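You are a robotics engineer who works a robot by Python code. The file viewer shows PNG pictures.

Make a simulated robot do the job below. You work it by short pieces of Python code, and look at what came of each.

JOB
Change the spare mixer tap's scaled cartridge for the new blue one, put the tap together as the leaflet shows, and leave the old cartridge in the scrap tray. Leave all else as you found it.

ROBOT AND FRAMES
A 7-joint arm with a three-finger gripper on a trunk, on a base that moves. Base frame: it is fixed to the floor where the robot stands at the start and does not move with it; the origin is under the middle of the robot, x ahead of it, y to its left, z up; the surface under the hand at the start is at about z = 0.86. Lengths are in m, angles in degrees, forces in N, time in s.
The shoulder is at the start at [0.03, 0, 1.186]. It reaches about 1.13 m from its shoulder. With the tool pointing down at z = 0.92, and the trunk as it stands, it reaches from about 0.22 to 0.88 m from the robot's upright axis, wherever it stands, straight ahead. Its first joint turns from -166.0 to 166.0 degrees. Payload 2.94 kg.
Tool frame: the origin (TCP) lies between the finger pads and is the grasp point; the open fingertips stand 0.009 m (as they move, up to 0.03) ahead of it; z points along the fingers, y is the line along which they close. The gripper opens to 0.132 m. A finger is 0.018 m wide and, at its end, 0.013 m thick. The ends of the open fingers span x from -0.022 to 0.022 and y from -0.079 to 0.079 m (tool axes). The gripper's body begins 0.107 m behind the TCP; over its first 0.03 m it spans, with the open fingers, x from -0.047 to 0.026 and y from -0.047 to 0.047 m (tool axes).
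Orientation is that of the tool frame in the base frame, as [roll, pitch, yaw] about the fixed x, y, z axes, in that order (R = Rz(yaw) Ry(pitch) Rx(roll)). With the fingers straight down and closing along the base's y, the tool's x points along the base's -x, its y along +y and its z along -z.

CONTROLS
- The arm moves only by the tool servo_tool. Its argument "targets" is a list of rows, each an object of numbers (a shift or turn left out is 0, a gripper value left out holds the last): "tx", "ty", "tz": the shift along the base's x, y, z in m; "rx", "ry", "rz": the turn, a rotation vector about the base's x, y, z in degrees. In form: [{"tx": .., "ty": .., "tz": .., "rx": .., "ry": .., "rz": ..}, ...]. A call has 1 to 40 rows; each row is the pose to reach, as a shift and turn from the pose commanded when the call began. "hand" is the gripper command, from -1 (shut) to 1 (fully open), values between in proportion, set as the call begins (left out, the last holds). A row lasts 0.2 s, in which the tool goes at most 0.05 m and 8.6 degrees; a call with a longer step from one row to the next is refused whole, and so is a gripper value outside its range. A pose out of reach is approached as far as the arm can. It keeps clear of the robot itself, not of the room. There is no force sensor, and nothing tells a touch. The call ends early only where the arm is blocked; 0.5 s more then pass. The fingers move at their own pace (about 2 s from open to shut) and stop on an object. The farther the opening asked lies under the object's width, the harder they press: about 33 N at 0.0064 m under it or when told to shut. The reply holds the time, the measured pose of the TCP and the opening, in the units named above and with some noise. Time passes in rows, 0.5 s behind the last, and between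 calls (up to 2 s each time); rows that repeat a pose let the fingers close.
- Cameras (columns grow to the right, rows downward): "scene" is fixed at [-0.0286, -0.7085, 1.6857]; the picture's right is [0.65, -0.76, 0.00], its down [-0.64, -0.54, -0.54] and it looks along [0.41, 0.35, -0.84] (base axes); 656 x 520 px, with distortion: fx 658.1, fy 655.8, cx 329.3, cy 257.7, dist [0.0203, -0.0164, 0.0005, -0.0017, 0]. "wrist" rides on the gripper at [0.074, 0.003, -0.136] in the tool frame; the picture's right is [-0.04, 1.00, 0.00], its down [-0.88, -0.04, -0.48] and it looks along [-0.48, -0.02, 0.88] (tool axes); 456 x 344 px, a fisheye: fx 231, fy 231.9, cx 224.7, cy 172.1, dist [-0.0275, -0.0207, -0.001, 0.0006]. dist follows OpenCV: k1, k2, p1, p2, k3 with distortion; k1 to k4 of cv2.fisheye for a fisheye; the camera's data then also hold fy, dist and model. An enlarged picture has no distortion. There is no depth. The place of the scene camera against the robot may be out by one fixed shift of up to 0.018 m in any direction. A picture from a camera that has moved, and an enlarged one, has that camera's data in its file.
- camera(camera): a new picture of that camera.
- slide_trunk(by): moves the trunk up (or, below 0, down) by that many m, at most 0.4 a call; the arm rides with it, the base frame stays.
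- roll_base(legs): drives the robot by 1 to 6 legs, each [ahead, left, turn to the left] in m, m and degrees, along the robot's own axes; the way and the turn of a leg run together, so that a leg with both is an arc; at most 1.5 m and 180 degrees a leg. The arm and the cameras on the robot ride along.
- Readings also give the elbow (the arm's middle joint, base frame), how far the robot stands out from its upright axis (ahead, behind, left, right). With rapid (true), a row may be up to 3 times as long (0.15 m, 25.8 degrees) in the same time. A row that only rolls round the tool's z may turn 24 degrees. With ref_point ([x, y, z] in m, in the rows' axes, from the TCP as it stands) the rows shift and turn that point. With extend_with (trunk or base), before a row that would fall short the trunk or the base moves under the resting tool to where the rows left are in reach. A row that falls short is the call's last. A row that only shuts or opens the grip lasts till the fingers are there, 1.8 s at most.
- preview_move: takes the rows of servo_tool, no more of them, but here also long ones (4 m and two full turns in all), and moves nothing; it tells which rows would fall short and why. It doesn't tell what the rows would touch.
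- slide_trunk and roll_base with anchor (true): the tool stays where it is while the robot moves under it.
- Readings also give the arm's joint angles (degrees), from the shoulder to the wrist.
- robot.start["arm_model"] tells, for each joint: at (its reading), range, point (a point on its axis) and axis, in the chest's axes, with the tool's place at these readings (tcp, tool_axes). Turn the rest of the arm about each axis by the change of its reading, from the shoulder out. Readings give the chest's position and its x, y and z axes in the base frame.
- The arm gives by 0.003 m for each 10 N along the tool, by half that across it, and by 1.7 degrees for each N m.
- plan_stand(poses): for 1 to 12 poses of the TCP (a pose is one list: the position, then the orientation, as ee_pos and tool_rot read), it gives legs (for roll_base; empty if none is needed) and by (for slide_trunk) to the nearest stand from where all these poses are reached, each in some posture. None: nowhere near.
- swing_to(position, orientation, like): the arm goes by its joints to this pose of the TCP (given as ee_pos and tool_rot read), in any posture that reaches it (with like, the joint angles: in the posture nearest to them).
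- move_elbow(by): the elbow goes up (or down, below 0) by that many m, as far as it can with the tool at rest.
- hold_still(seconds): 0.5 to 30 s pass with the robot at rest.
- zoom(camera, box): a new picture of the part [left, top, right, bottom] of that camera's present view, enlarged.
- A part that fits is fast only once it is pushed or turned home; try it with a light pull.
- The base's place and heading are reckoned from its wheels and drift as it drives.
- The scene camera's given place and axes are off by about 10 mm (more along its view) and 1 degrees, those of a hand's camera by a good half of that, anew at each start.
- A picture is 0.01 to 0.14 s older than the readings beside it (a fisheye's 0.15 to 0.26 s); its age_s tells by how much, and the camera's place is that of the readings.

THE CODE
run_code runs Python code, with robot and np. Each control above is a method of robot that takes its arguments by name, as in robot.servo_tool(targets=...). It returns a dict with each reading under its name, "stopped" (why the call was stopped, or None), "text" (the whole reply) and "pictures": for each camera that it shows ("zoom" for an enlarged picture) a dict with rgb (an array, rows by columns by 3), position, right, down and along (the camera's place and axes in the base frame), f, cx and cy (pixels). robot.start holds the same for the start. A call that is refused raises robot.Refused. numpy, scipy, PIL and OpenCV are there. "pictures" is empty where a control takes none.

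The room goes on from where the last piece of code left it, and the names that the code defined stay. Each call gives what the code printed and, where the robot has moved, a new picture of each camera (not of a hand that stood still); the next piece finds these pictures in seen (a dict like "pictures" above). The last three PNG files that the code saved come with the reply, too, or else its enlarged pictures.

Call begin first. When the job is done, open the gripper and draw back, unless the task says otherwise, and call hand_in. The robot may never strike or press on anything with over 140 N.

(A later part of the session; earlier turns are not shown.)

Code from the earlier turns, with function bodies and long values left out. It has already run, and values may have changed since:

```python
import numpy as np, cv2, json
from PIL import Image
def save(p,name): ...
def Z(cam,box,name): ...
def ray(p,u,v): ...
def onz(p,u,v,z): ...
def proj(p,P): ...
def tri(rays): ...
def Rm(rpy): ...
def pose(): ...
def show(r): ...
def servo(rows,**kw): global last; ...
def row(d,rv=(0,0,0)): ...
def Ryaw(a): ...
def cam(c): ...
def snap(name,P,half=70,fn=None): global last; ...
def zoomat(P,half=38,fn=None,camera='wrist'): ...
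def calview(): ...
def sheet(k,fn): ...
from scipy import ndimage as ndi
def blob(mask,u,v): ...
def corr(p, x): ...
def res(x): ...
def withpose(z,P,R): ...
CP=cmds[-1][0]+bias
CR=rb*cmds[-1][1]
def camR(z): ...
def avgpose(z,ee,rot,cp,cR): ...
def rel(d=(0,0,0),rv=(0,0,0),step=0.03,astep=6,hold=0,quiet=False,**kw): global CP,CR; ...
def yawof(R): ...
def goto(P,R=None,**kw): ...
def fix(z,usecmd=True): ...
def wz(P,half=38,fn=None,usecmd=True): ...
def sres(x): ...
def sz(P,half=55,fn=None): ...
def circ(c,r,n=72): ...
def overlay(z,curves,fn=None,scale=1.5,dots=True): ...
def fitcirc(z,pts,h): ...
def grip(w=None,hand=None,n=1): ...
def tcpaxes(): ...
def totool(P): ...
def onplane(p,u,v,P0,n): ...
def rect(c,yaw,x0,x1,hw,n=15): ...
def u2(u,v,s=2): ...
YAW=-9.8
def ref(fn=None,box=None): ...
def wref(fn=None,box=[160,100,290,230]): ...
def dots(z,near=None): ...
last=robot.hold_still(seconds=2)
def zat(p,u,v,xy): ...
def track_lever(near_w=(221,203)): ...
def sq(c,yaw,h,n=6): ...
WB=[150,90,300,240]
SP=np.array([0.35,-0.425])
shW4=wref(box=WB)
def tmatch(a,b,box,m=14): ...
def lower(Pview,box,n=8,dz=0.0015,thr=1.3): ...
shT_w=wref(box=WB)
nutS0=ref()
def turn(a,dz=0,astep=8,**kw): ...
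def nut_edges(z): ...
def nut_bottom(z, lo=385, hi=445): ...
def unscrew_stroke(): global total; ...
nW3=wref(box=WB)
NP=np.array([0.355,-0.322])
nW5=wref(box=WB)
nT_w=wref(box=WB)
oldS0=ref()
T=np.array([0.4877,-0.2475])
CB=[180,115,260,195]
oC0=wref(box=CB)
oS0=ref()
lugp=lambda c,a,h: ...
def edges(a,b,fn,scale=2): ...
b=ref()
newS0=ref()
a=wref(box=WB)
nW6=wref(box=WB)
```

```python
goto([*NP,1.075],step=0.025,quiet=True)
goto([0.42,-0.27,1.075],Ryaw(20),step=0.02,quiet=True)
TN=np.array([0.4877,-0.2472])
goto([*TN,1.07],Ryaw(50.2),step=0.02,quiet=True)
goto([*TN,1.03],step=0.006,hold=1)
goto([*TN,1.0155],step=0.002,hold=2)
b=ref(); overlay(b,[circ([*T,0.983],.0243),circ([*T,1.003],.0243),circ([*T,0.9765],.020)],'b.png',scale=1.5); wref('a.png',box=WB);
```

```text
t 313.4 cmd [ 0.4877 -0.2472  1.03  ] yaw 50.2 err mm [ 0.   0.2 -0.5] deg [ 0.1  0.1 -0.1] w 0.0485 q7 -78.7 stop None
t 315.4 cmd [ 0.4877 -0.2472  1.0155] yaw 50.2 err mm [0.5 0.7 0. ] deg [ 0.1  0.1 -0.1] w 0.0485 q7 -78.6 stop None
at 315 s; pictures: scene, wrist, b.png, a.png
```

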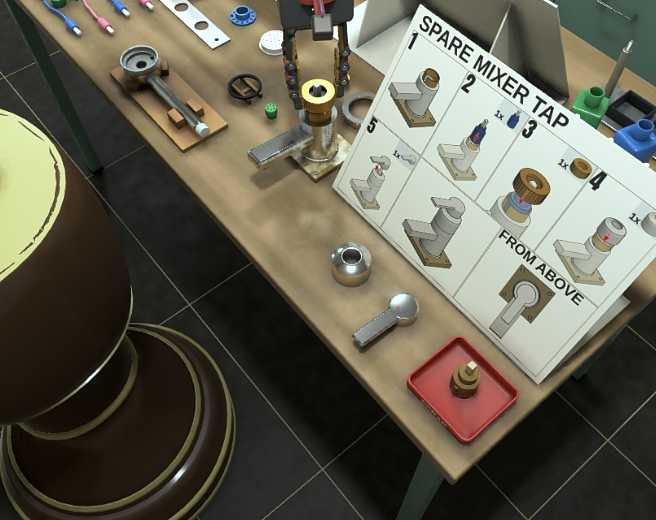

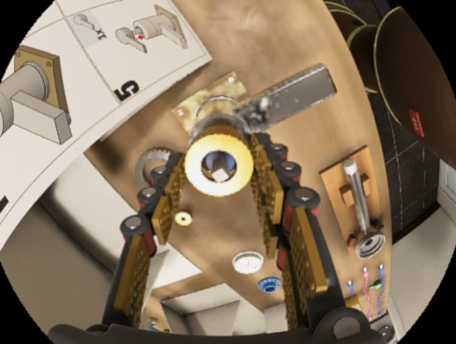

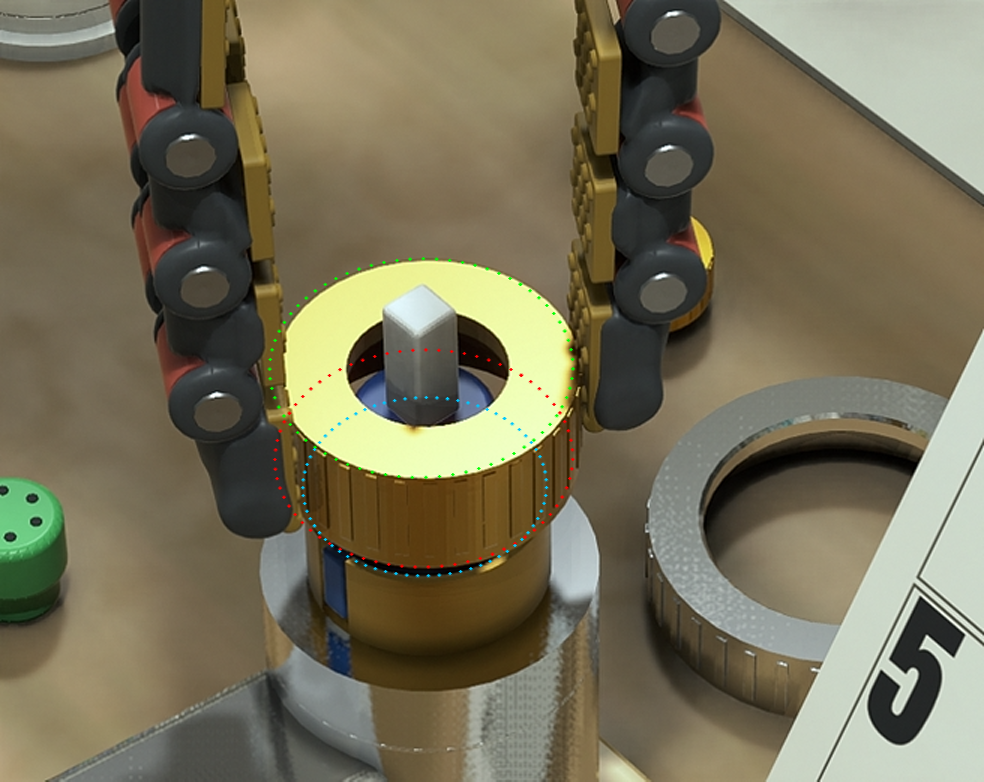

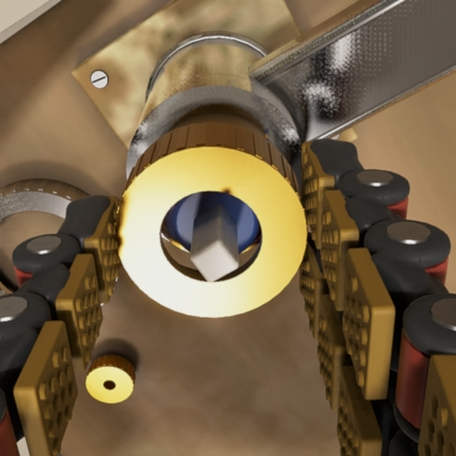

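```python
TN=TN+np.array([-0.0003,0.0005])
for zt in (1.011,1.008,1.005,1.003,1.0015,1.0,0.999):
    goto([*TN,zt],step=0.0015,hold=2); z=ref(); print('   ',nut_bottom(z))
    if last['ee_pos'][2]-CP[2]>0.003: break
save(z,'b.png'); edges(nW3['rgb'],wref(box=WB)['rgb'],'a.png');
```

```text
t 316.7 cmd [ 0.4874 -0.2467  1.011 ] yaw 50.2 err mm [-1.5  0.7 -0.3] deg [ 0.1  0.1 -0.1] w 0.0485 q7 -78.6 stop None
    (np.float64(0.9782), np.float64(0.19))
t 317.6 cmd [ 0.4874 -0.2467  1.008 ] yaw 50.2 err mm [-0.1 -0.3  0. ] deg [-0.  -0.  -0.1] w 0.0485 q7 -78.7 stop None
    (np.float64(0.9743), np.float64(0.24))
t 318.5 cmd [ 0.4874 -0.2467  1.005 ] yaw 50.2 err mm [ 0.6 -0.8 -1.4] deg [ 0.1  0.1 -0.1] w 0.0485 q7 -78.6 stop None
    (np.float64(0.9717), np.float64(0.29))
t 319.6 cmd [ 0.4874 -0.2467  1.003 ] yaw 50.2 err mm [-0.2  1.7 -0.9] deg [-0.  -0.  -0.1] w 0.0485 q7 -78.6 stop None
    (np.float64(0.9699), np.float64(0.31))
t 320.2 cmd [ 0.4874 -0.2467  1.0015] yaw 50.2 err mm [ 0.3  0.7 -0.9] deg [ 0.1 -0.1 -0.1] w 0.0485 q7 -78.8 stop None
    (np.float64(0.9685), np.float64(0.36))
t 320.9 cmd [ 0.4874 -0.2467  1.    ] yaw 50.2 err mm [0.3 0.7 0.6] deg [ 0.1 -0.1 -0.1] w 0.0485 q7 -78.8 stop None
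    (np.float64(0.9685), np.float64(0.36))
t 321.6 cmd [ 0.4874 -0.2467  0.999 ] yaw 50.2 err mm [0.3 0.7 1.6] deg [ 0.1 -0.1 -0.1] w 0.0485 q7 -78.8 stop None
    (np.float64(0.9685), np.float64(0.35))
at 322 s; pictures: scene, wrist, b.png, a.png
```

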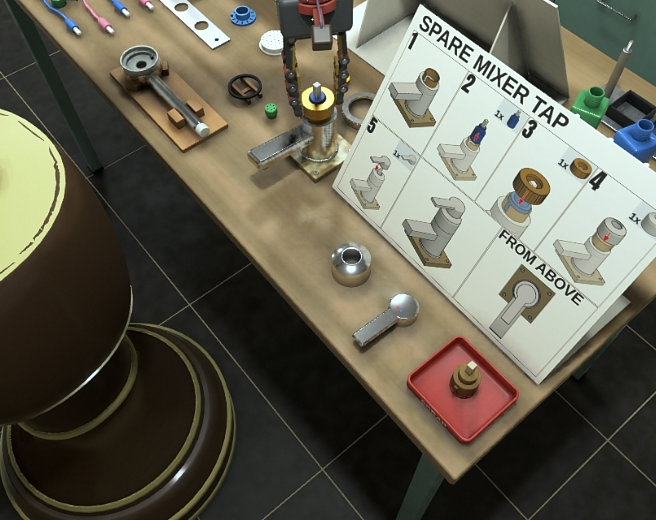

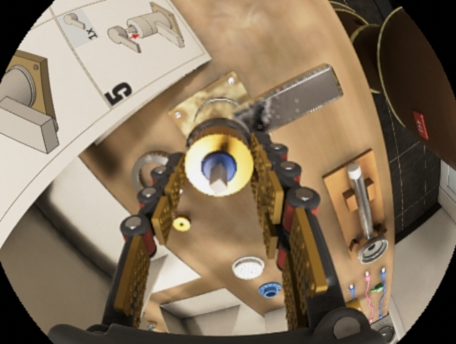

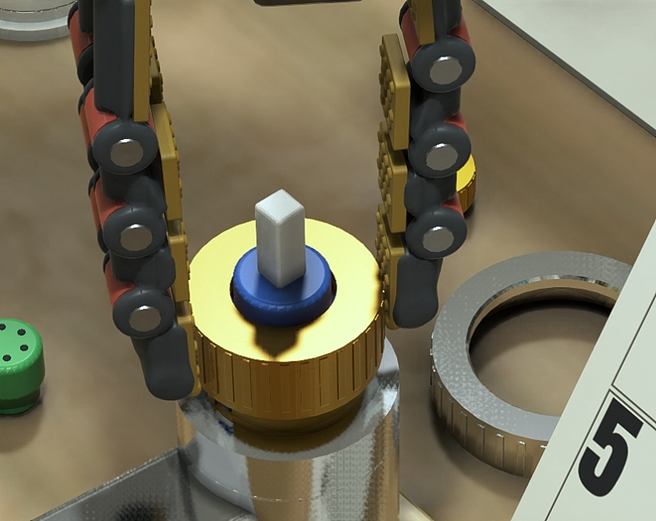

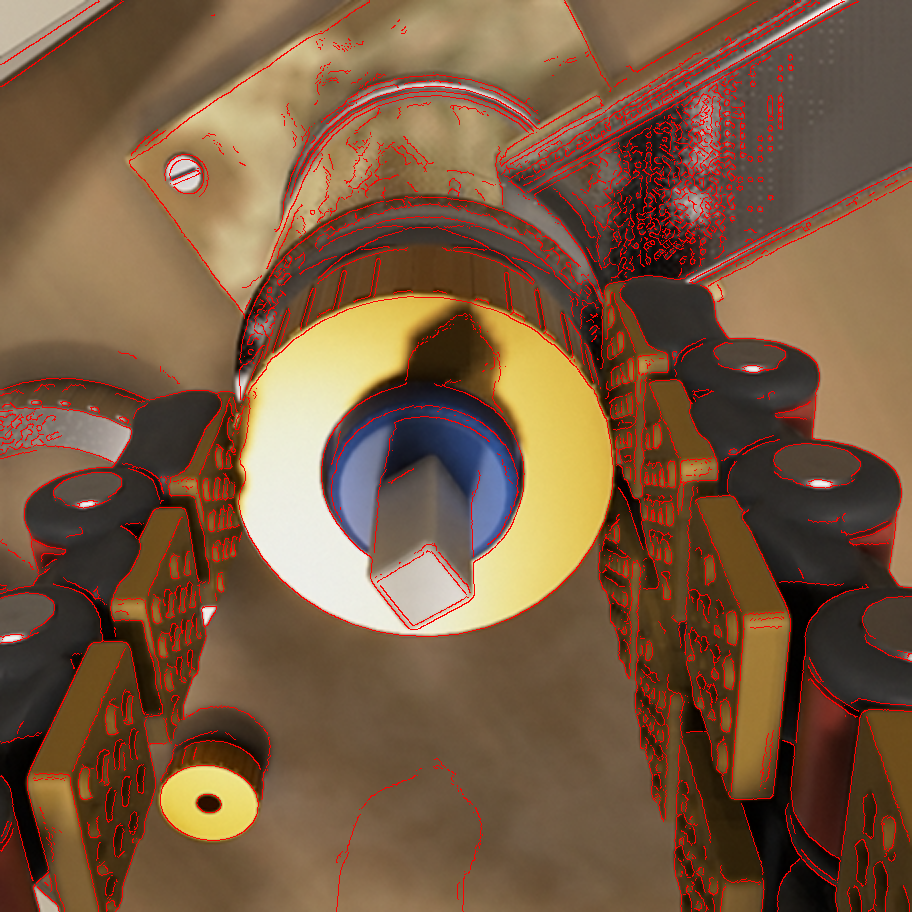

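```python
turn(-180,dz=-0.0005,astep=6,hold=2); tot=180
z=ref('b.png'); print(nut_bottom(z))
rel([0,0,0.004],step=0.002,hold=2); z=ref('a.png'); print('pulled',nut_bottom(z))
rel([0,0,-0.002],hold=1)
```

```text
t 328.1 cmd [ 0.4874 -0.2467  0.9985] yaw -129.8 err mm [-0.5 -1.   1.8] deg [-0.2  0.2  0.2] w 0.0485 q7 101.7 stop None
(np.float64(0.9677), np.float64(0.25))
t 329.0 cmd [ 0.4874 -0.2467  1.0025] yaw -129.8 err mm [-0.5 -1.  -2.2] deg [-0.2  0.2  0.2] w 0.0485 q7 101.6 stop None
pulled (np.float64(0.9677), np.float64(0.26))
t 329.6 cmd [ 0.4874 -0.2467  1.0005] yaw -129.8 err mm [-0.5 -1.  -0.2] deg [-0.2  0.2  0.2] w 0.0485 q7 101.5 stop None
at 330 s; pictures: scene, wrist, b.png, a.png
```

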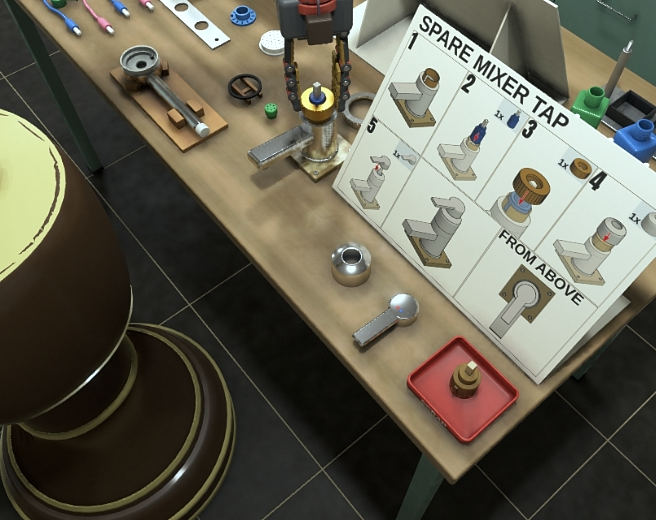

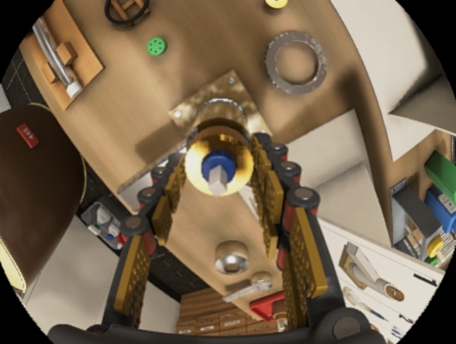

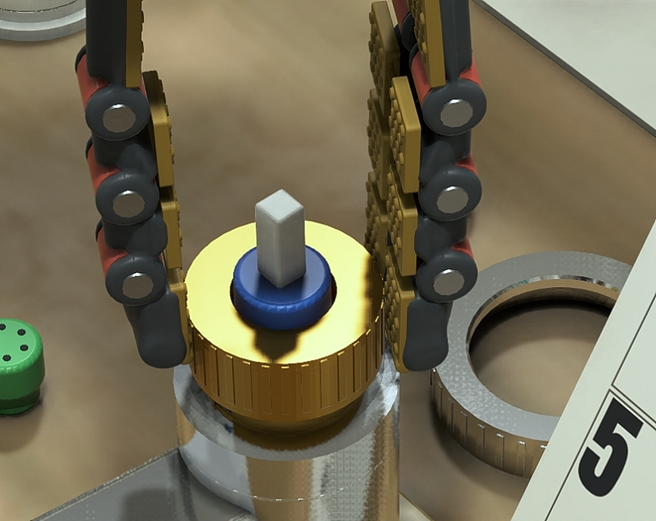

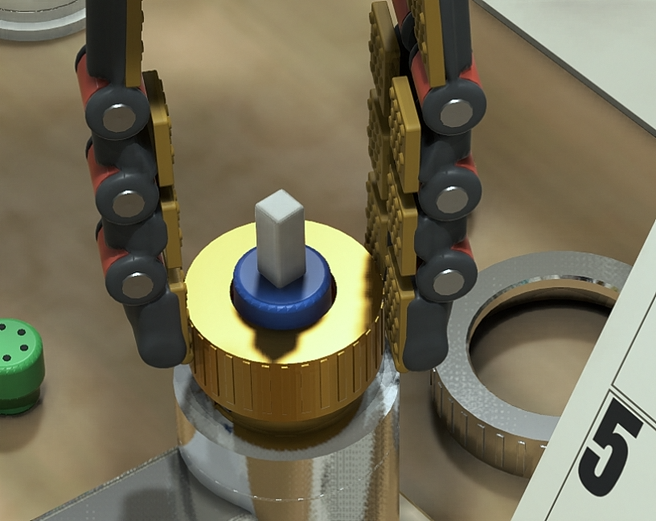

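```python
TN=np.array([0.4875,-0.2470])
for k in range(4):
    grip(0.064,n=2)
    rel([TN[0]-CP[0],TN[1]-CP[1],0],[0,0,180],astep=8,quiet=True,hold=1)
    grip(hand=-1,n=4)
    w0=wref(box=WB)
    r=turn(-180,dz=-0.00075,astep=6,hold=2); tot+=180
    w1=wref(box=WB); z=ref('b.png'); print('TOTAL',tot,nut_bottom(z))
    if r['stopped'] or abs((Rm(r['tool_rot'])*CR.inv()).as_rotvec(degrees=True)[2])>0.8: break
Image.fromarray(np.hstack([w0['rgb'],w1['rgb']])).save('c.png')
```

```text
t 330.6 hand -0.03 w 0.0635 err [ 0.5  2.  -1.3] deg [-0.2  0.3  0.2] None
t 337.3 hand -1 w 0.048 err [ 0.5  0.9 -0.6] deg [ 0.2 -0.1  0.1] None
t 343.8 cmd [ 0.4875 -0.247   0.9998] yaw -129.8 err mm [ 0.1  1.  -0.2] deg [-0.2  0.1 -0.2] w 0.048 q7 101.6 stop None
TOTAL 360 (np.float64(0.9669), np.float64(0.38))
t 345.0 hand -0.03 w 0.0636 err [0.6 0.8 0.1] deg [-0.2  0.1 -0.2] None
t 351.8 hand -1 w 0.0478 err [-0.9  0.3  0.2] deg [-0.  -0.  -0.1] None
t 358.3 cmd [ 0.4875 -0.247   0.999 ] yaw -129.8 err mm [-1.   1.4  1.4] deg [ 0.1 -0.1 -0.1] w 0.0478 q7 101.3 stop None
TOTAL 540 (np.float64(0.9662), np.float64(0.56))
t 359.3 hand -0.03 w 0.0636 err [ 0.  -0.5 -0.4] deg [ 0.1  0.  -0.2] None
t 366.0 hand -1 w 0.0479 err [ 0.1 -0.1 -0.2] deg [-0.1 -0.   0. ] None
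t 372.5 cmd [ 0.4875 -0.247   0.9982] yaw -129.8 err mm [-0.3 -0.4 -0.1] deg [-0.   0.3 -0. ] w 0.0479 q7 101.3 stop None
TOTAL 720 (np.float64(0.9654), np.float64(0.77))
t 373.7 hand -0.03 w 0.0637 err [ 0.1 -0.6  0.2] deg [ 0.1  0.3 -0. ] None
t 380.2 hand -1 w 0.0482 err [ 0.2  0.3 -0.2] deg [ 0.2 -0.1  0.1] None
t 386.7 cmd [ 0.4875 -0.247   0.9975] yaw -129.8 err mm [0.7 0.7 0. ] deg [-0.1  0.2 -0.2] w 0.0482 q7 101.5 stop None
TOTAL 900 (np.float64(0.9647), np.float64(0.96))
at 387 s; pictures: scene, wrist, b.png, c.png
```

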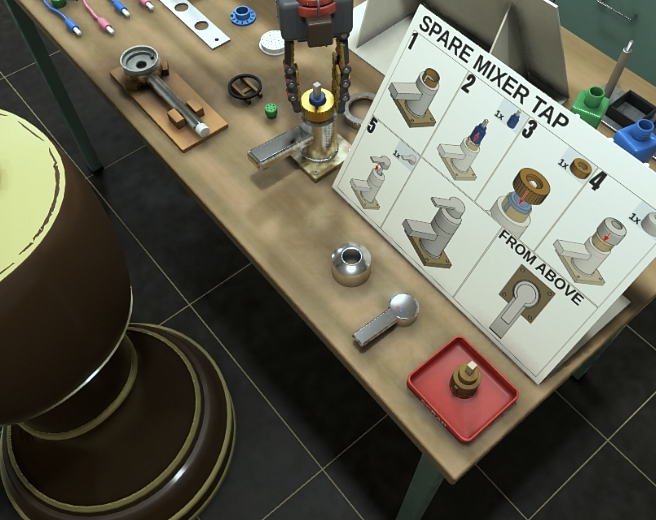

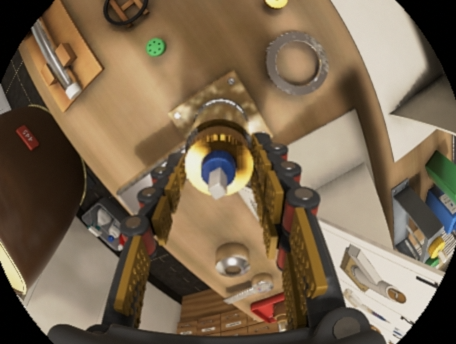

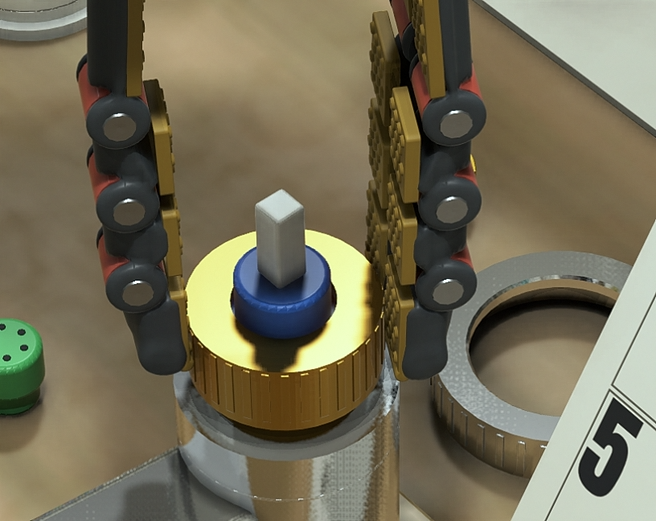

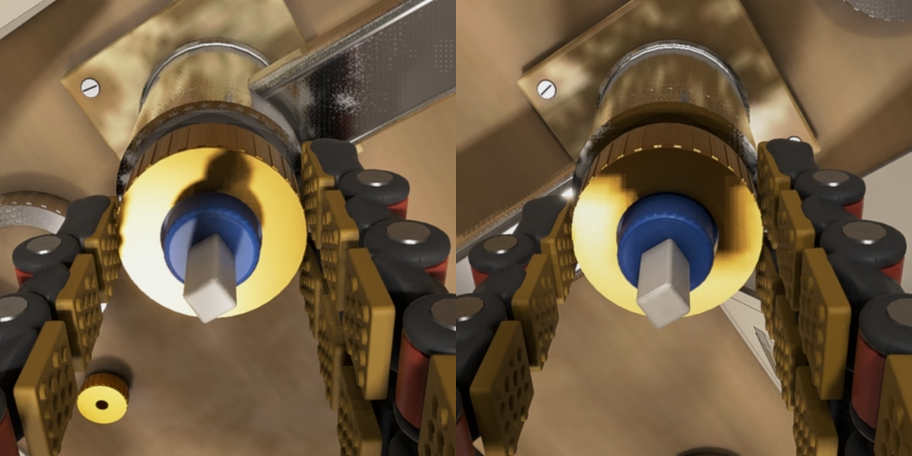

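```python
grip(0.064,n=2); turn(180,quiet=True,hold=1); grip(hand=-1,n=4)
KB=[180,110,260,190]
k0=wref(box=KB); kims=[k0['rgb'][60:200]]
turn(-50,dz=-0.0002,astep=5,hold=2); tot+=50
for i in range(12):
    r=turn(-10,dz=-0.00004,astep=3.4,hold=2,quiet=True); tot+=10
    k1=wref(box=KB); e=(Rm(r['tool_rot'])*CR.inv()).as_rotvec(degrees=True); kims.append(k1['rgb'][60:200])
    sh=tmatch(k0['rgb'],k1['rgb'],(150,120,310,175),m=16)
    print(tot,'yaw lag',np.round(e,2),'knurl shift',np.round(sh,1),'w',r['gripper_width'],nut_bottom(ref()))
    if e[2]>1.0 or abs(sh[0])>6 or r['stopped']: break
Image.fromarray(np.vstack(kims[-6:])).save('a.png'); ref('b.png');
```

```text
t 387.7 hand -0.03 w 0.0636 err [-0.3  1.2 -0.8] deg [-0.1  0.2 -0.2] None
t 394.6 hand -1 w 0.0482 err [-0.1  1.7 -0.6] deg [0.1 0.1 0.1] None
t 397.1 cmd [ 0.4875 -0.247   0.9973] yaw 0.2 err mm [-0.1  1.5 -0.6] deg [ 0.1  0.  -0.1] w 0.0482 q7 -28.8 stop None
960 yaw lag [0.13 0.18 0.1 ] knurl shift [16.  -1.8] w 0.0482 (np.float64(0.9644), np.float64(0.99))
at 398 s; pictures: scene, wrist, a.png, b.png
```

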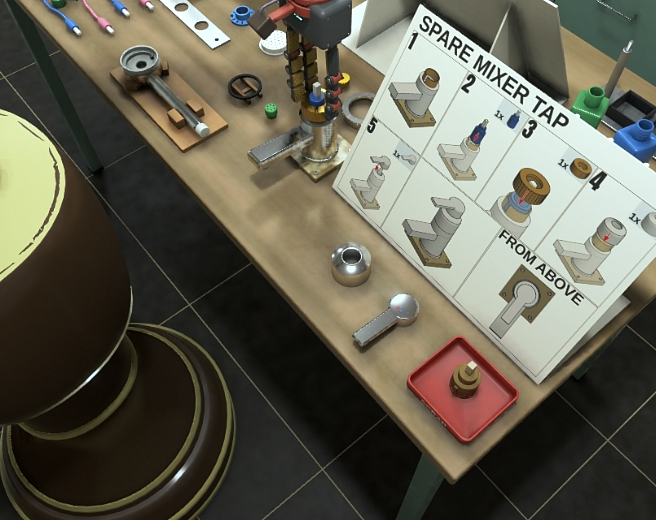

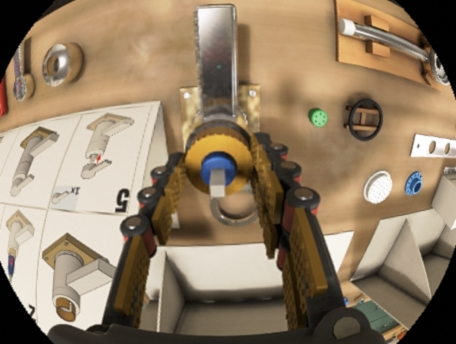

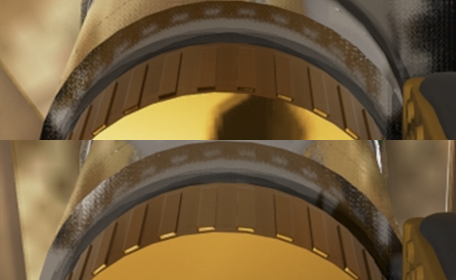

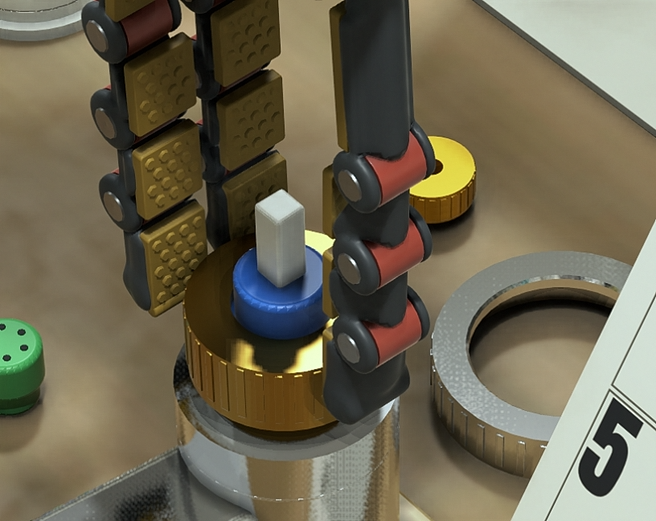

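```python
kims=[k1['rgb'][80:170]]; kp=k1
def knurl_phase(z):
    im=cv2.cvtColor(z['rgb'],cv2.COLOR_RGB2GRAY).astype(float)
    xs=np.arange(110,345); ys=128+ (xs-226)**2/ 430.
    p=np.mean([ndi.map_coordinates(im,[ys+o,xs],order=1) for o in range(-8,9,2)],0); p=np.log(p+5)
    return p-ndi.gaussian_filter1d(p,6)
def kshift(a,b):
    pa,pb=knurl_phase(a),knurl_phase(b); ss=np.arange(-17,18)
    c=[np.dot(pa[20:-20],pb[20+s:len(pb)-20+s]) for s in ss]; return int(ss[np.argmax(c)])
for i in range(10):
    r=turn(-8,dz=-0.00003,astep=2.7,hold=2,quiet=True); tot+=8
    k1=wref(box=KB); e=(Rm(r['tool_rot'])*CR.inv()).as_rotvec(degrees=True); kims.append(k1['rgb'][80:170])
    sh=kshift(kp,k1); kp=k1
    print(tot,'yaw lag',np.round(e,2),'knurl shift',sh,'w',r['gripper_width'],nut_bottom(ref()))
    if e[2]>1.0 or abs(sh)>5 or r['stopped']: break
Image.fromarray(np.vstack(kims[-9:])).save('a.png'); ref('b.png');
```

```text
968 yaw lag [ 0.13  0.06 -0.1 ] knurl shift 0 w 0.0482 (np.float64(0.9644), np.float64(0.89))
976 yaw lag [0.13 0.05 0.1 ] knurl shift 0 w 0.0482 (np.float64(0.9644), np.float64(0.66))
984 yaw lag [0.06 0.08 0.2 ] knurl shift 0 w 0.0482 (np.float64(0.9644), np.float64(0.42))
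992 yaw lag [ 0.21  0.08 -0.  ] knurl shift 0 w 0.0482 (np.float64(0.9792), np.float64(0.41))
1000 yaw lag [-0.06  0.08  0.2 ] knurl shift 0 w 0.0482 (np.float64(0.9793), np.float64(0.44))
1008 yaw lag [0.03 0.14 0.  ] knurl shift 0 w 0.0482 (np.float64(0.9791), np.float64(0.36))
1016 yaw lag [-0.04  0.09  0.2 ] knurl shift 0 w 0.0482 (np.float64(0.9641), np.float64(0.51))
1024 yaw lag [-0.12  0.07  0.1 ] knurl shift 0 w 0.0482 (np.float64(0.9641), np.float64(0.74))
1032 yaw lag [-0.01  0.1  -0.2 ] knurl shift 0 w 0.0482 (np.float64(0.9641), np.float64(0.94))
1040 yaw lag [0.1 0.2 0.1] knurl shift 0 w 0.0482 (np.float64(0.9641), np.float64(1.01))
at 409 s; pictures: scene, wrist, a.png, b.png
```

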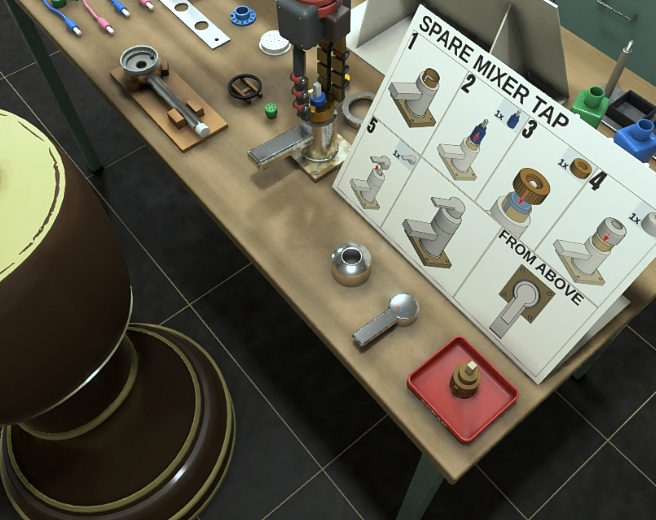

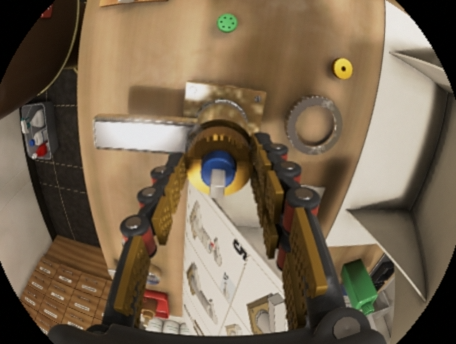

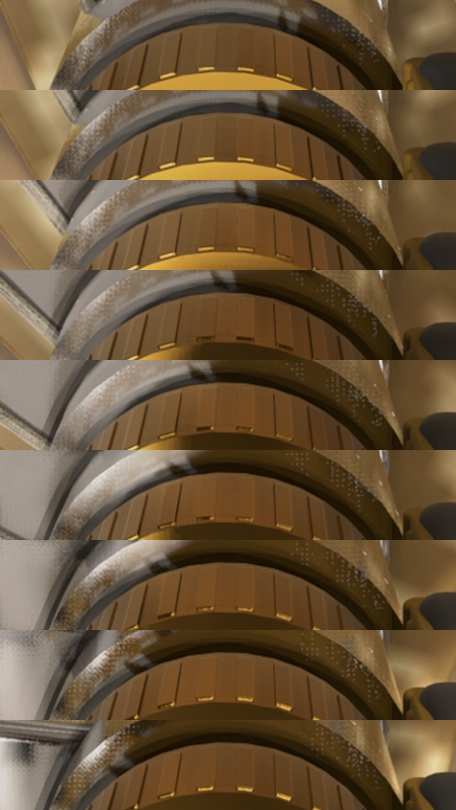

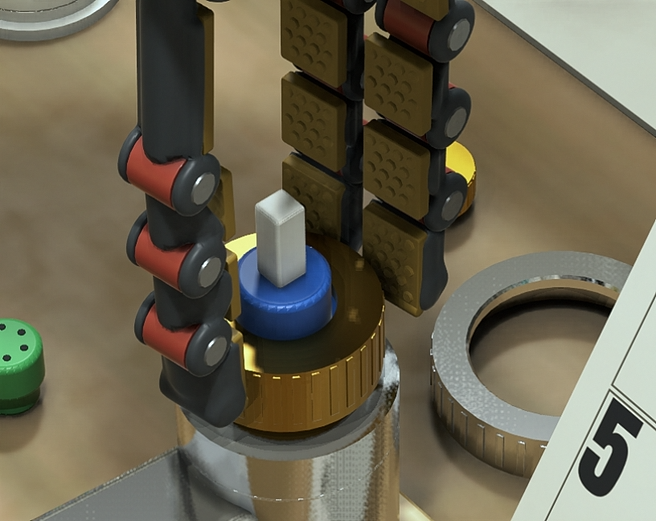

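```python
kims=[k1['rgb'][80:170]]
def tighten(n,da):
    global tot,kp,k1
    for i in range(n):
        r=turn(-da,dz=-0.000004*da,astep=da/3+0.01,hold=2,quiet=True); tot+=da
        k1=wref(box=KB); e=(Rm(r['tool_rot'])*CR.inv()).as_rotvec(degrees=True); kims.append(k1['rgb'][80:170])
        sh=kshift(kp,k1); kp=k1
        print(tot,'yaw',round(yawof(CR),1),'lag',np.round(e,2),'knurl shift',sh,'w',r['gripper_width'],nut_bottom(ref()))
        if e[2]>1.0 or abs(sh)>5 or r['stopped']: break
tighten(11,5)
Image.fromarray(np.vstack(kims[-9:])).save('a.png'); ref('b.png');
```

```text
1045 yaw -94.8 lag [-0.09  0.11  0.2 ] knurl shift 0 w 0.0482 (np.float64(0.9641), np.float64(1.01))
1050 yaw -99.8 lag [0.12 0.08 0.  ] knurl shift 0 w 0.0482 (np.float64(0.9641), np.float64(1.01))
1055 yaw -104.8 lag [0.05 0.19 0.1 ] knurl shift 0 w 0.0482 (np.float64(0.9641), np.float64(1.01))
1060 yaw -109.8 lag [-0.03  0.22  0.4 ] knurl shift 0 w 0.0482 (np.float64(0.964), np.float64(1.0))
1065 yaw -114.8 lag [-0.01  0.22  0.4 ] knurl shift 0 w 0.0482 (np.float64(0.964), np.float64(1.02))
1070 yaw -119.8 lag [-0.07  0.27  0.2 ] knurl shift 0 w 0.0482 (np.float64(0.964), np.float64(1.01))
1075 yaw -124.8 lag [-0.08  0.42  0.4 ] knurl shift 0 w 0.0482 (np.float64(0.964), np.float64(1.02))
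1080 yaw -129.8 lag [0.05 0.22 0.4 ] knurl shift 0 w 0.0482 (np.float64(0.964), np.float64(1.01))
1085 yaw -134.8 lag [-0.14  0.28  0.2 ] knurl shift 0 w 0.0482 (np.float64(0.964), np.float64(1.0))
1090 yaw -139.8 lag [-0.04  0.36  0.1 ] knurl shift 0 w 0.0482 (np.float64(0.964), np.float64(1.01))
1095 yaw -144.8 lag [-0.07  0.44  0.3 ] knurl shift 0 w 0.0482 (np.float64(0.9639), np.float64(1.01))
at 421 s; pictures: scene, wrist, a.png, b.png
```

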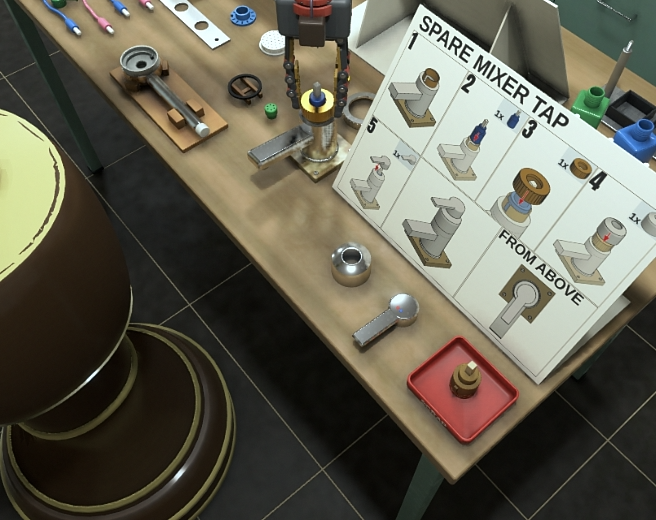

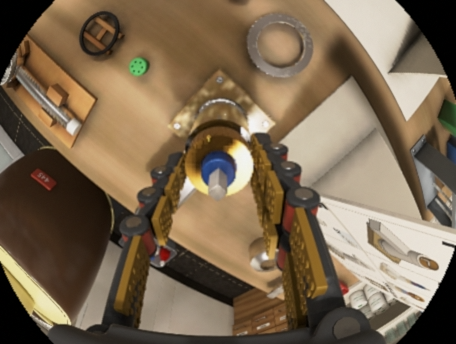

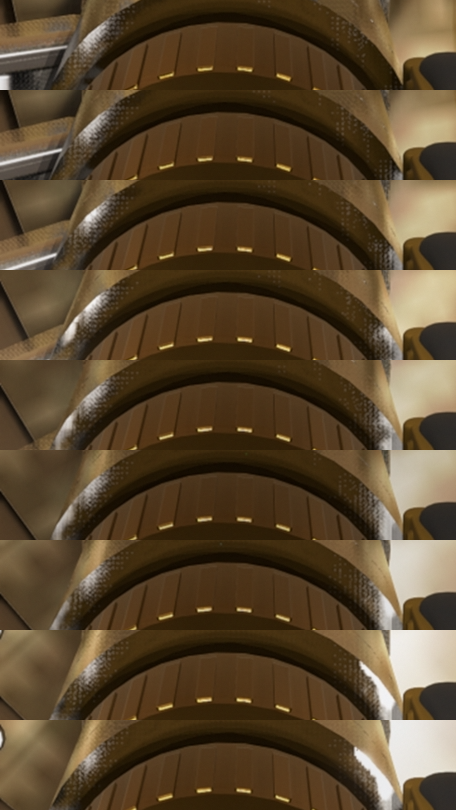

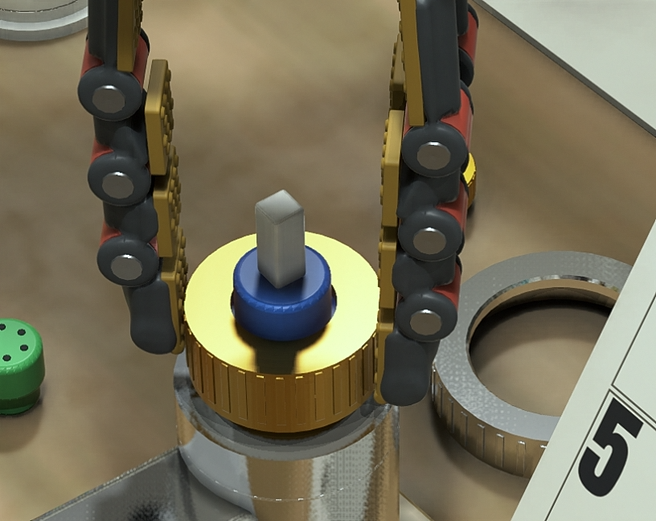

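```python
grip(0.064,n=2); turn(50,quiet=True,hold=1); grip(hand=-1,n=4)
kp=wref(box=KB); kims=[kp['rgb'][80:170]]
tighten(11,5)
Image.fromarray(np.vstack(kims[-9:])).save('a.png'); ref('b.png');
```

```text
t 422.5 hand -0.03 w 0.0638 err [ 0.6 -0.7 -0.2] deg [0.  0.3 0.1] None
t 426.1 hand -1 w 0.0478 err [-1.   1.2 -1. ] deg [-0.2  0.1 -0.2] None
1100 yaw -99.8 lag [-0.08  0.12  0.3 ] knurl shift 0 w 0.0478 (np.float64(0.9639), np.float64(1.02))
1105 yaw -104.8 lag [-0.05  0.22  0.4 ] knurl shift 0 w 0.0478 (np.float64(0.9639), np.float64(1.03))
1110 yaw -109.8 lag [-0.06  0.13  0.6 ] knurl shift 0 w 0.0485 (np.float64(0.9639), np.float64(1.02))
1115 yaw -114.8 lag [-0.19  0.31  0.6 ] knurl shift -1 w 0.0485 (np.float64(0.9639), np.float64(1.02))
1120 yaw -119.8 lag [-0.03  0.36  0.8 ] knurl shift -4 w 0.0485 (np.float64(0.9639), np.float64(1.03))
1125 yaw -124.8 lag [-0.03  0.14  0.7 ] knurl shift -12 w 0.048 (np.float64(0.9639), np.float64(1.02))
at 433 s; pictures: scene, wrist, a.png, b.png
```

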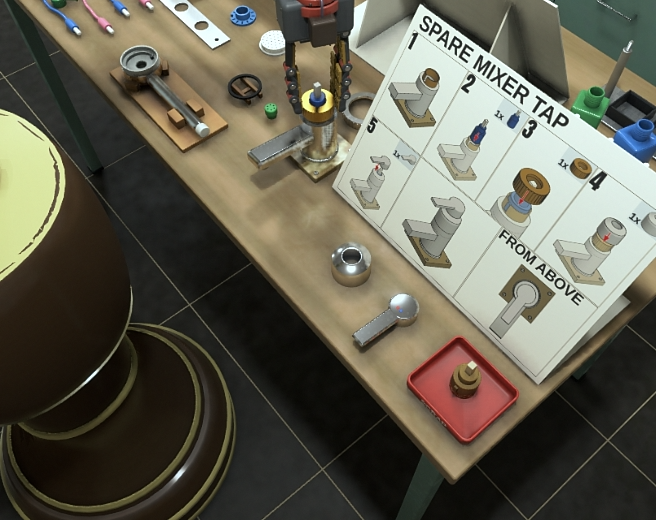

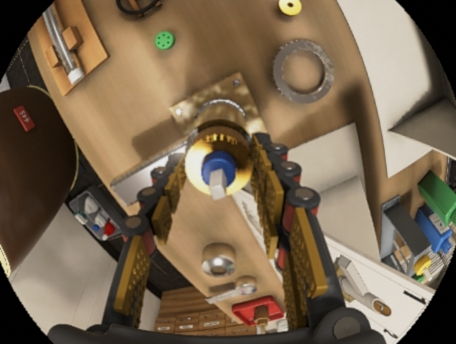

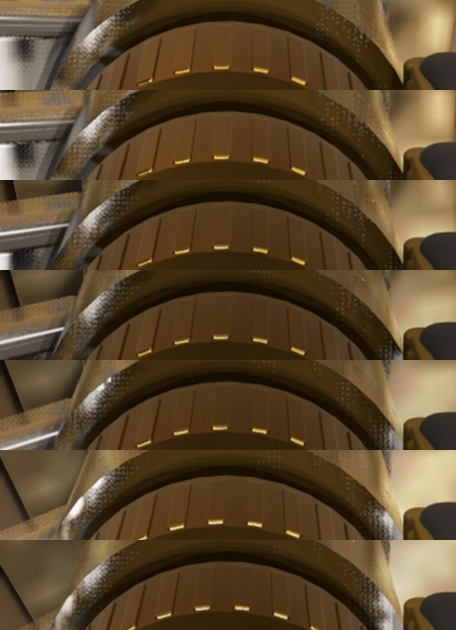

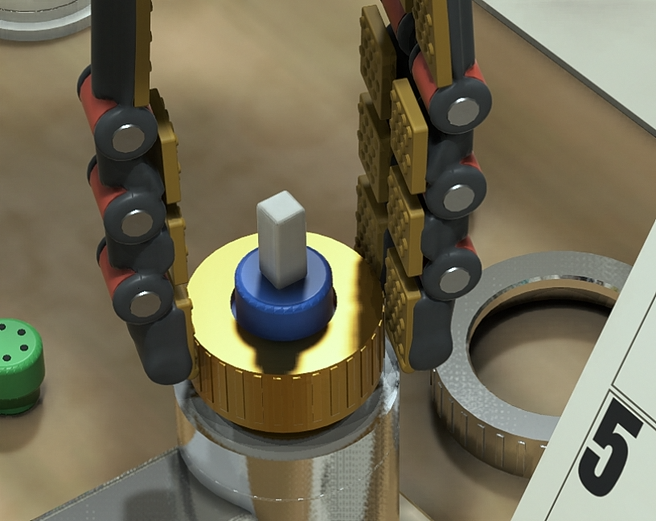

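```python
turn(1.0,quiet=True)
grip(0.054,n=2); grip(0.066,n=2)
goto([*T,1.075],step=0.012,quiet=True)
goto([0.53,-0.255,1.10],Ryaw(YAW),astep=8,hold=1)
a=wz([*T,0.99],38,'a.png'); nutS1=ref(); print(nut_bottom(nutS1),nut_bottom(nutS0))
edges(nutS0['rgb'][150:480,130:450],nutS1['rgb'][150:480,130:450],'b.png',scale=2.5);
```

```text
t 434.1 hand -0.182 w 0.0535 err [-0.6  1.4 -0.1] deg [0.  0.4 0.1] None
t 435.3 hand 0.0 w 0.0656 err [-1.1  1.3 -0.6] deg [-0.3  0.2  0.2] None
t 440.6 cmd [ 0.53  -0.255  1.1  ] yaw -9.8 err mm [-0.2  0.1  0.7] deg [0.  0.1 0.1] w 0.0656 q7 -17.4 stop None
(np.float64(0.9639), np.float64(1.03)) (np.float64(0.964), np.float64(1.03))
at 441 s; pictures: scene, wrist, a.png, b.png
```

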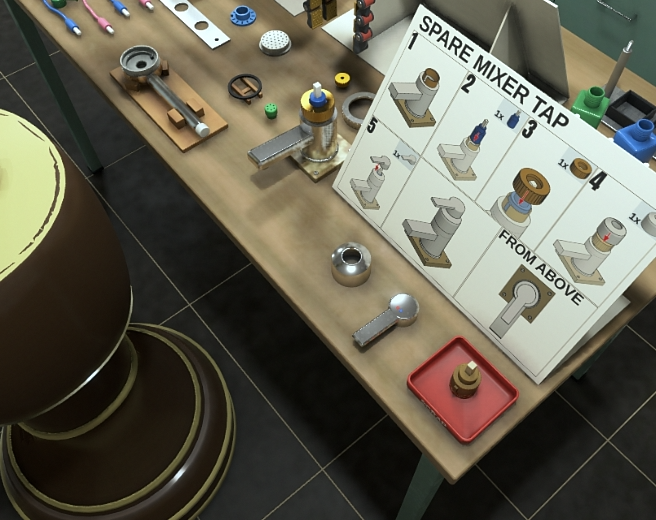

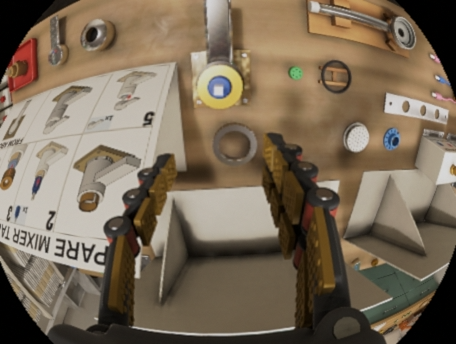

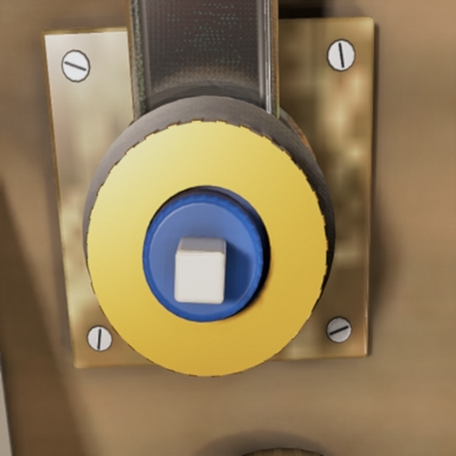

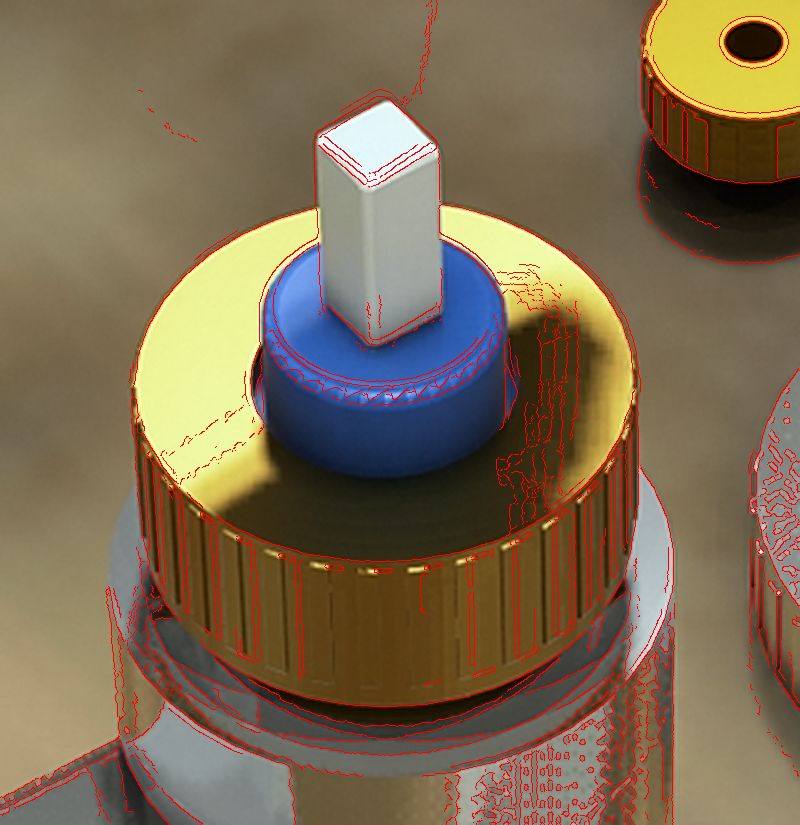

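```python
stem_top=a
grip(0.074)
goto([0.44,-0.28,1.08],quiet=True)
goto([*SP,1.03],quiet=True)
goto([*SP,0.945],step=0.02,quiet=True)
goto([*SP,0.8978],step=0.008,hold=2)
a=wref(box=WB); edges(shT_w['rgb'],a['rgb'],'a.png')
grip(0.061,n=2); grip(hand=-1,n=3)
rel([0,0,0.012],step=0.004,hold=1)
shW6=wref(box=WB); edges(shW4['rgb'],shW6['rgb'],'b.png');
```

```text
t 441.6 hand 0.121 w 0.0736 err [0.  0.5 0.8] deg [ 0.1  0.2 -0. ] None
t 447.7 cmd [ 0.35   -0.425   0.8978] yaw -9.8 err mm [ 0.   0.9 -0.2] deg [0.1 0.2 0.1] w 0.0736 q7 -43.2 stop None
t 448.9 hand -0.076 w 0.0605 err [0.3 0.9 0.1] deg [-0.2 -0.1 -0. ] None
t 450.5 hand -1 w 0.0563 err [ 0.1  0.7 -0.2] deg [0.  0.1 0.1] None
t 451.4 cmd [ 0.35   -0.425   0.9098] yaw -9.8 err mm [ 0.4 -0.3  0.4] deg [0.  0.1 0.1] w 0.0563 q7 -43.3 stop None
at 451 s; pictures: scene, wrist, a.png, b.png
```

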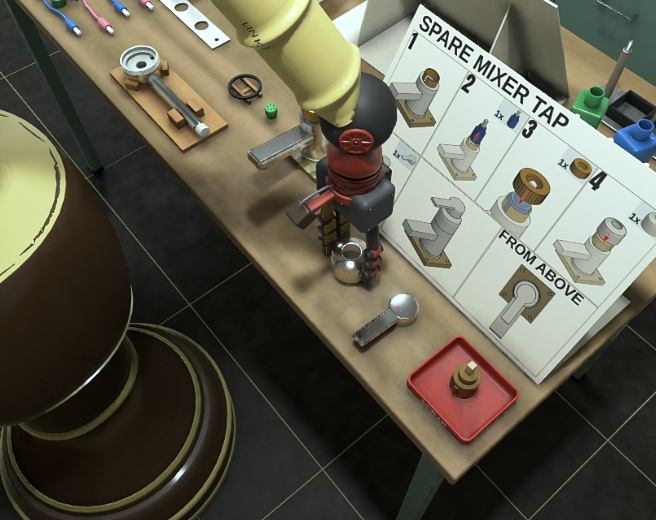

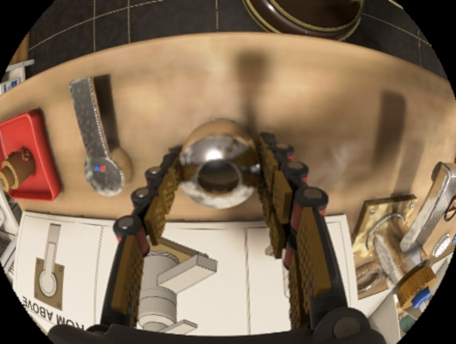

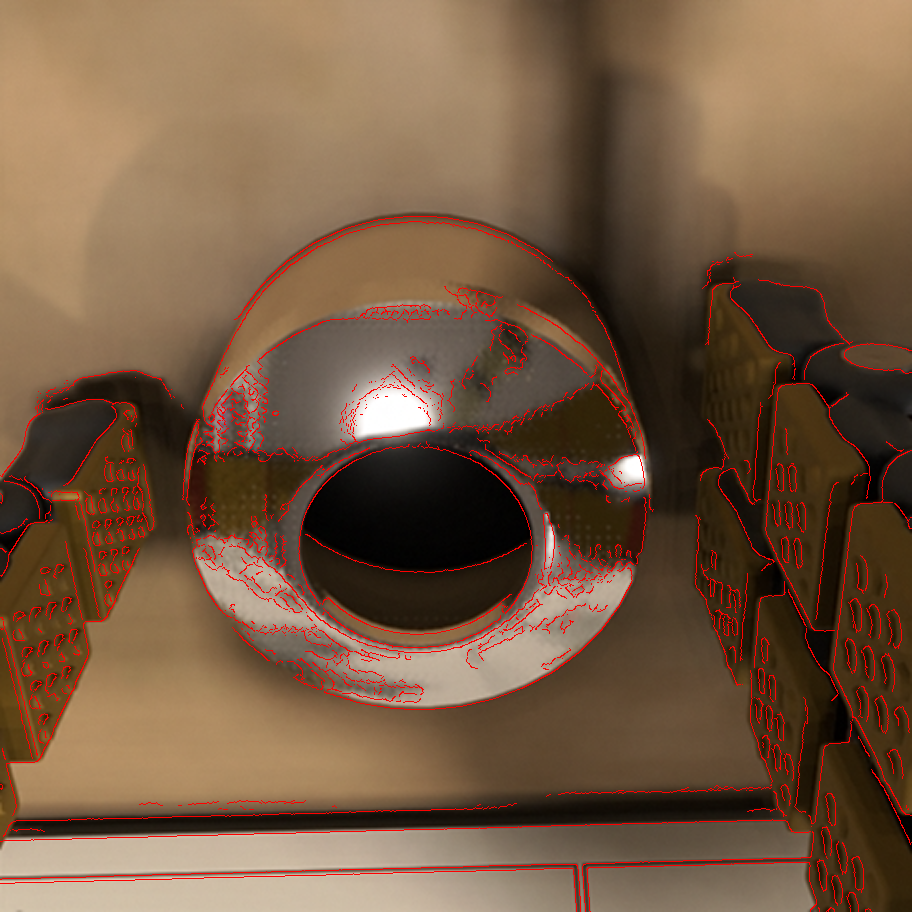

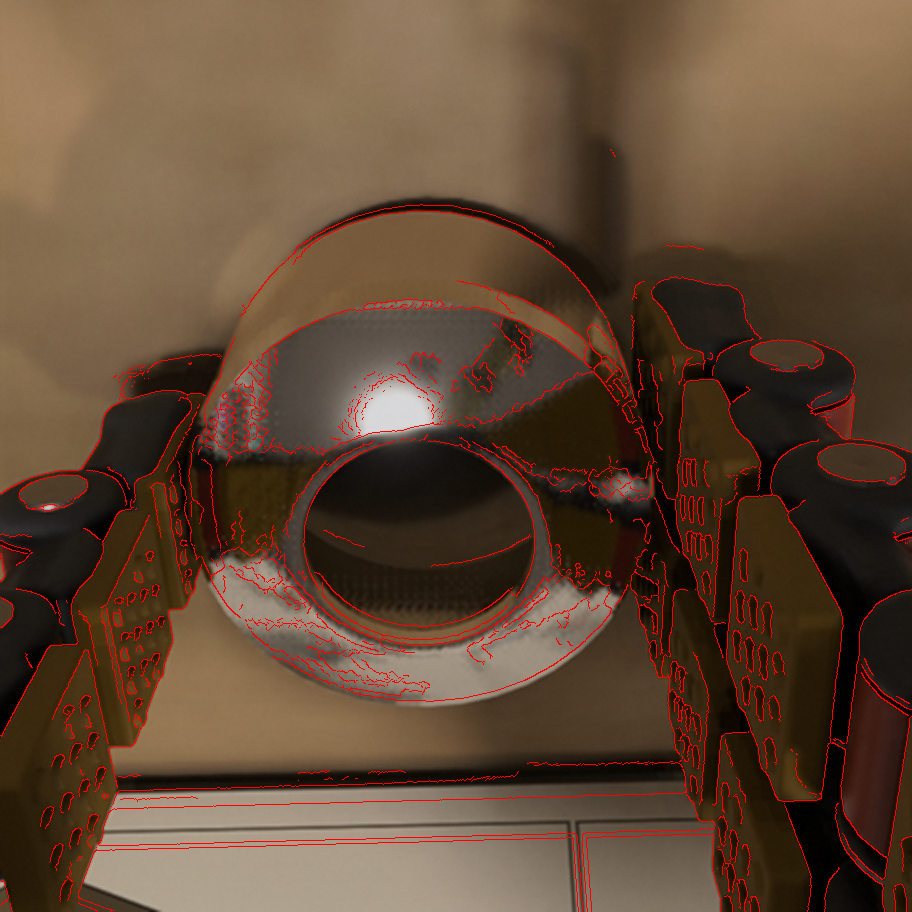

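```python
goto([*SP,1.0],step=0.02,quiet=True)
goto([0.40,-0.29,1.085],step=0.025,quiet=True)
TS=np.array([0.4875,-0.2475])
goto([*TS,1.08],step=0.02,quiet=True)
goto([*TS,1.04],step=0.006,quiet=True)
goto([*TS,1.022],step=0.003,hold=2)
b=ref(); T0=np.array([0.4878,-0.2480])
overlay(b,[circ([*T0,0.9885],.028),circ([*T0,1.017],.028),circ([*T0,1.027],.014)],'b.png',scale=1.5)
a=wref(box=WB); overlay(a,[circ([*T0,0.9885],.028),circ([*T0,0.9585],.028),circ([*T0,0.985],.0243)],'a.png',scale=2);
```

```text
t 459.9 cmd [ 0.4875 -0.2475  1.022 ] yaw -9.8 err mm [-0.1  0.4  0.1] deg [0.  0.2 0.1] w 0.0563 q7 -18.8 stop None
at 460 s; pictures: scene, wrist, b.png, a.png
```

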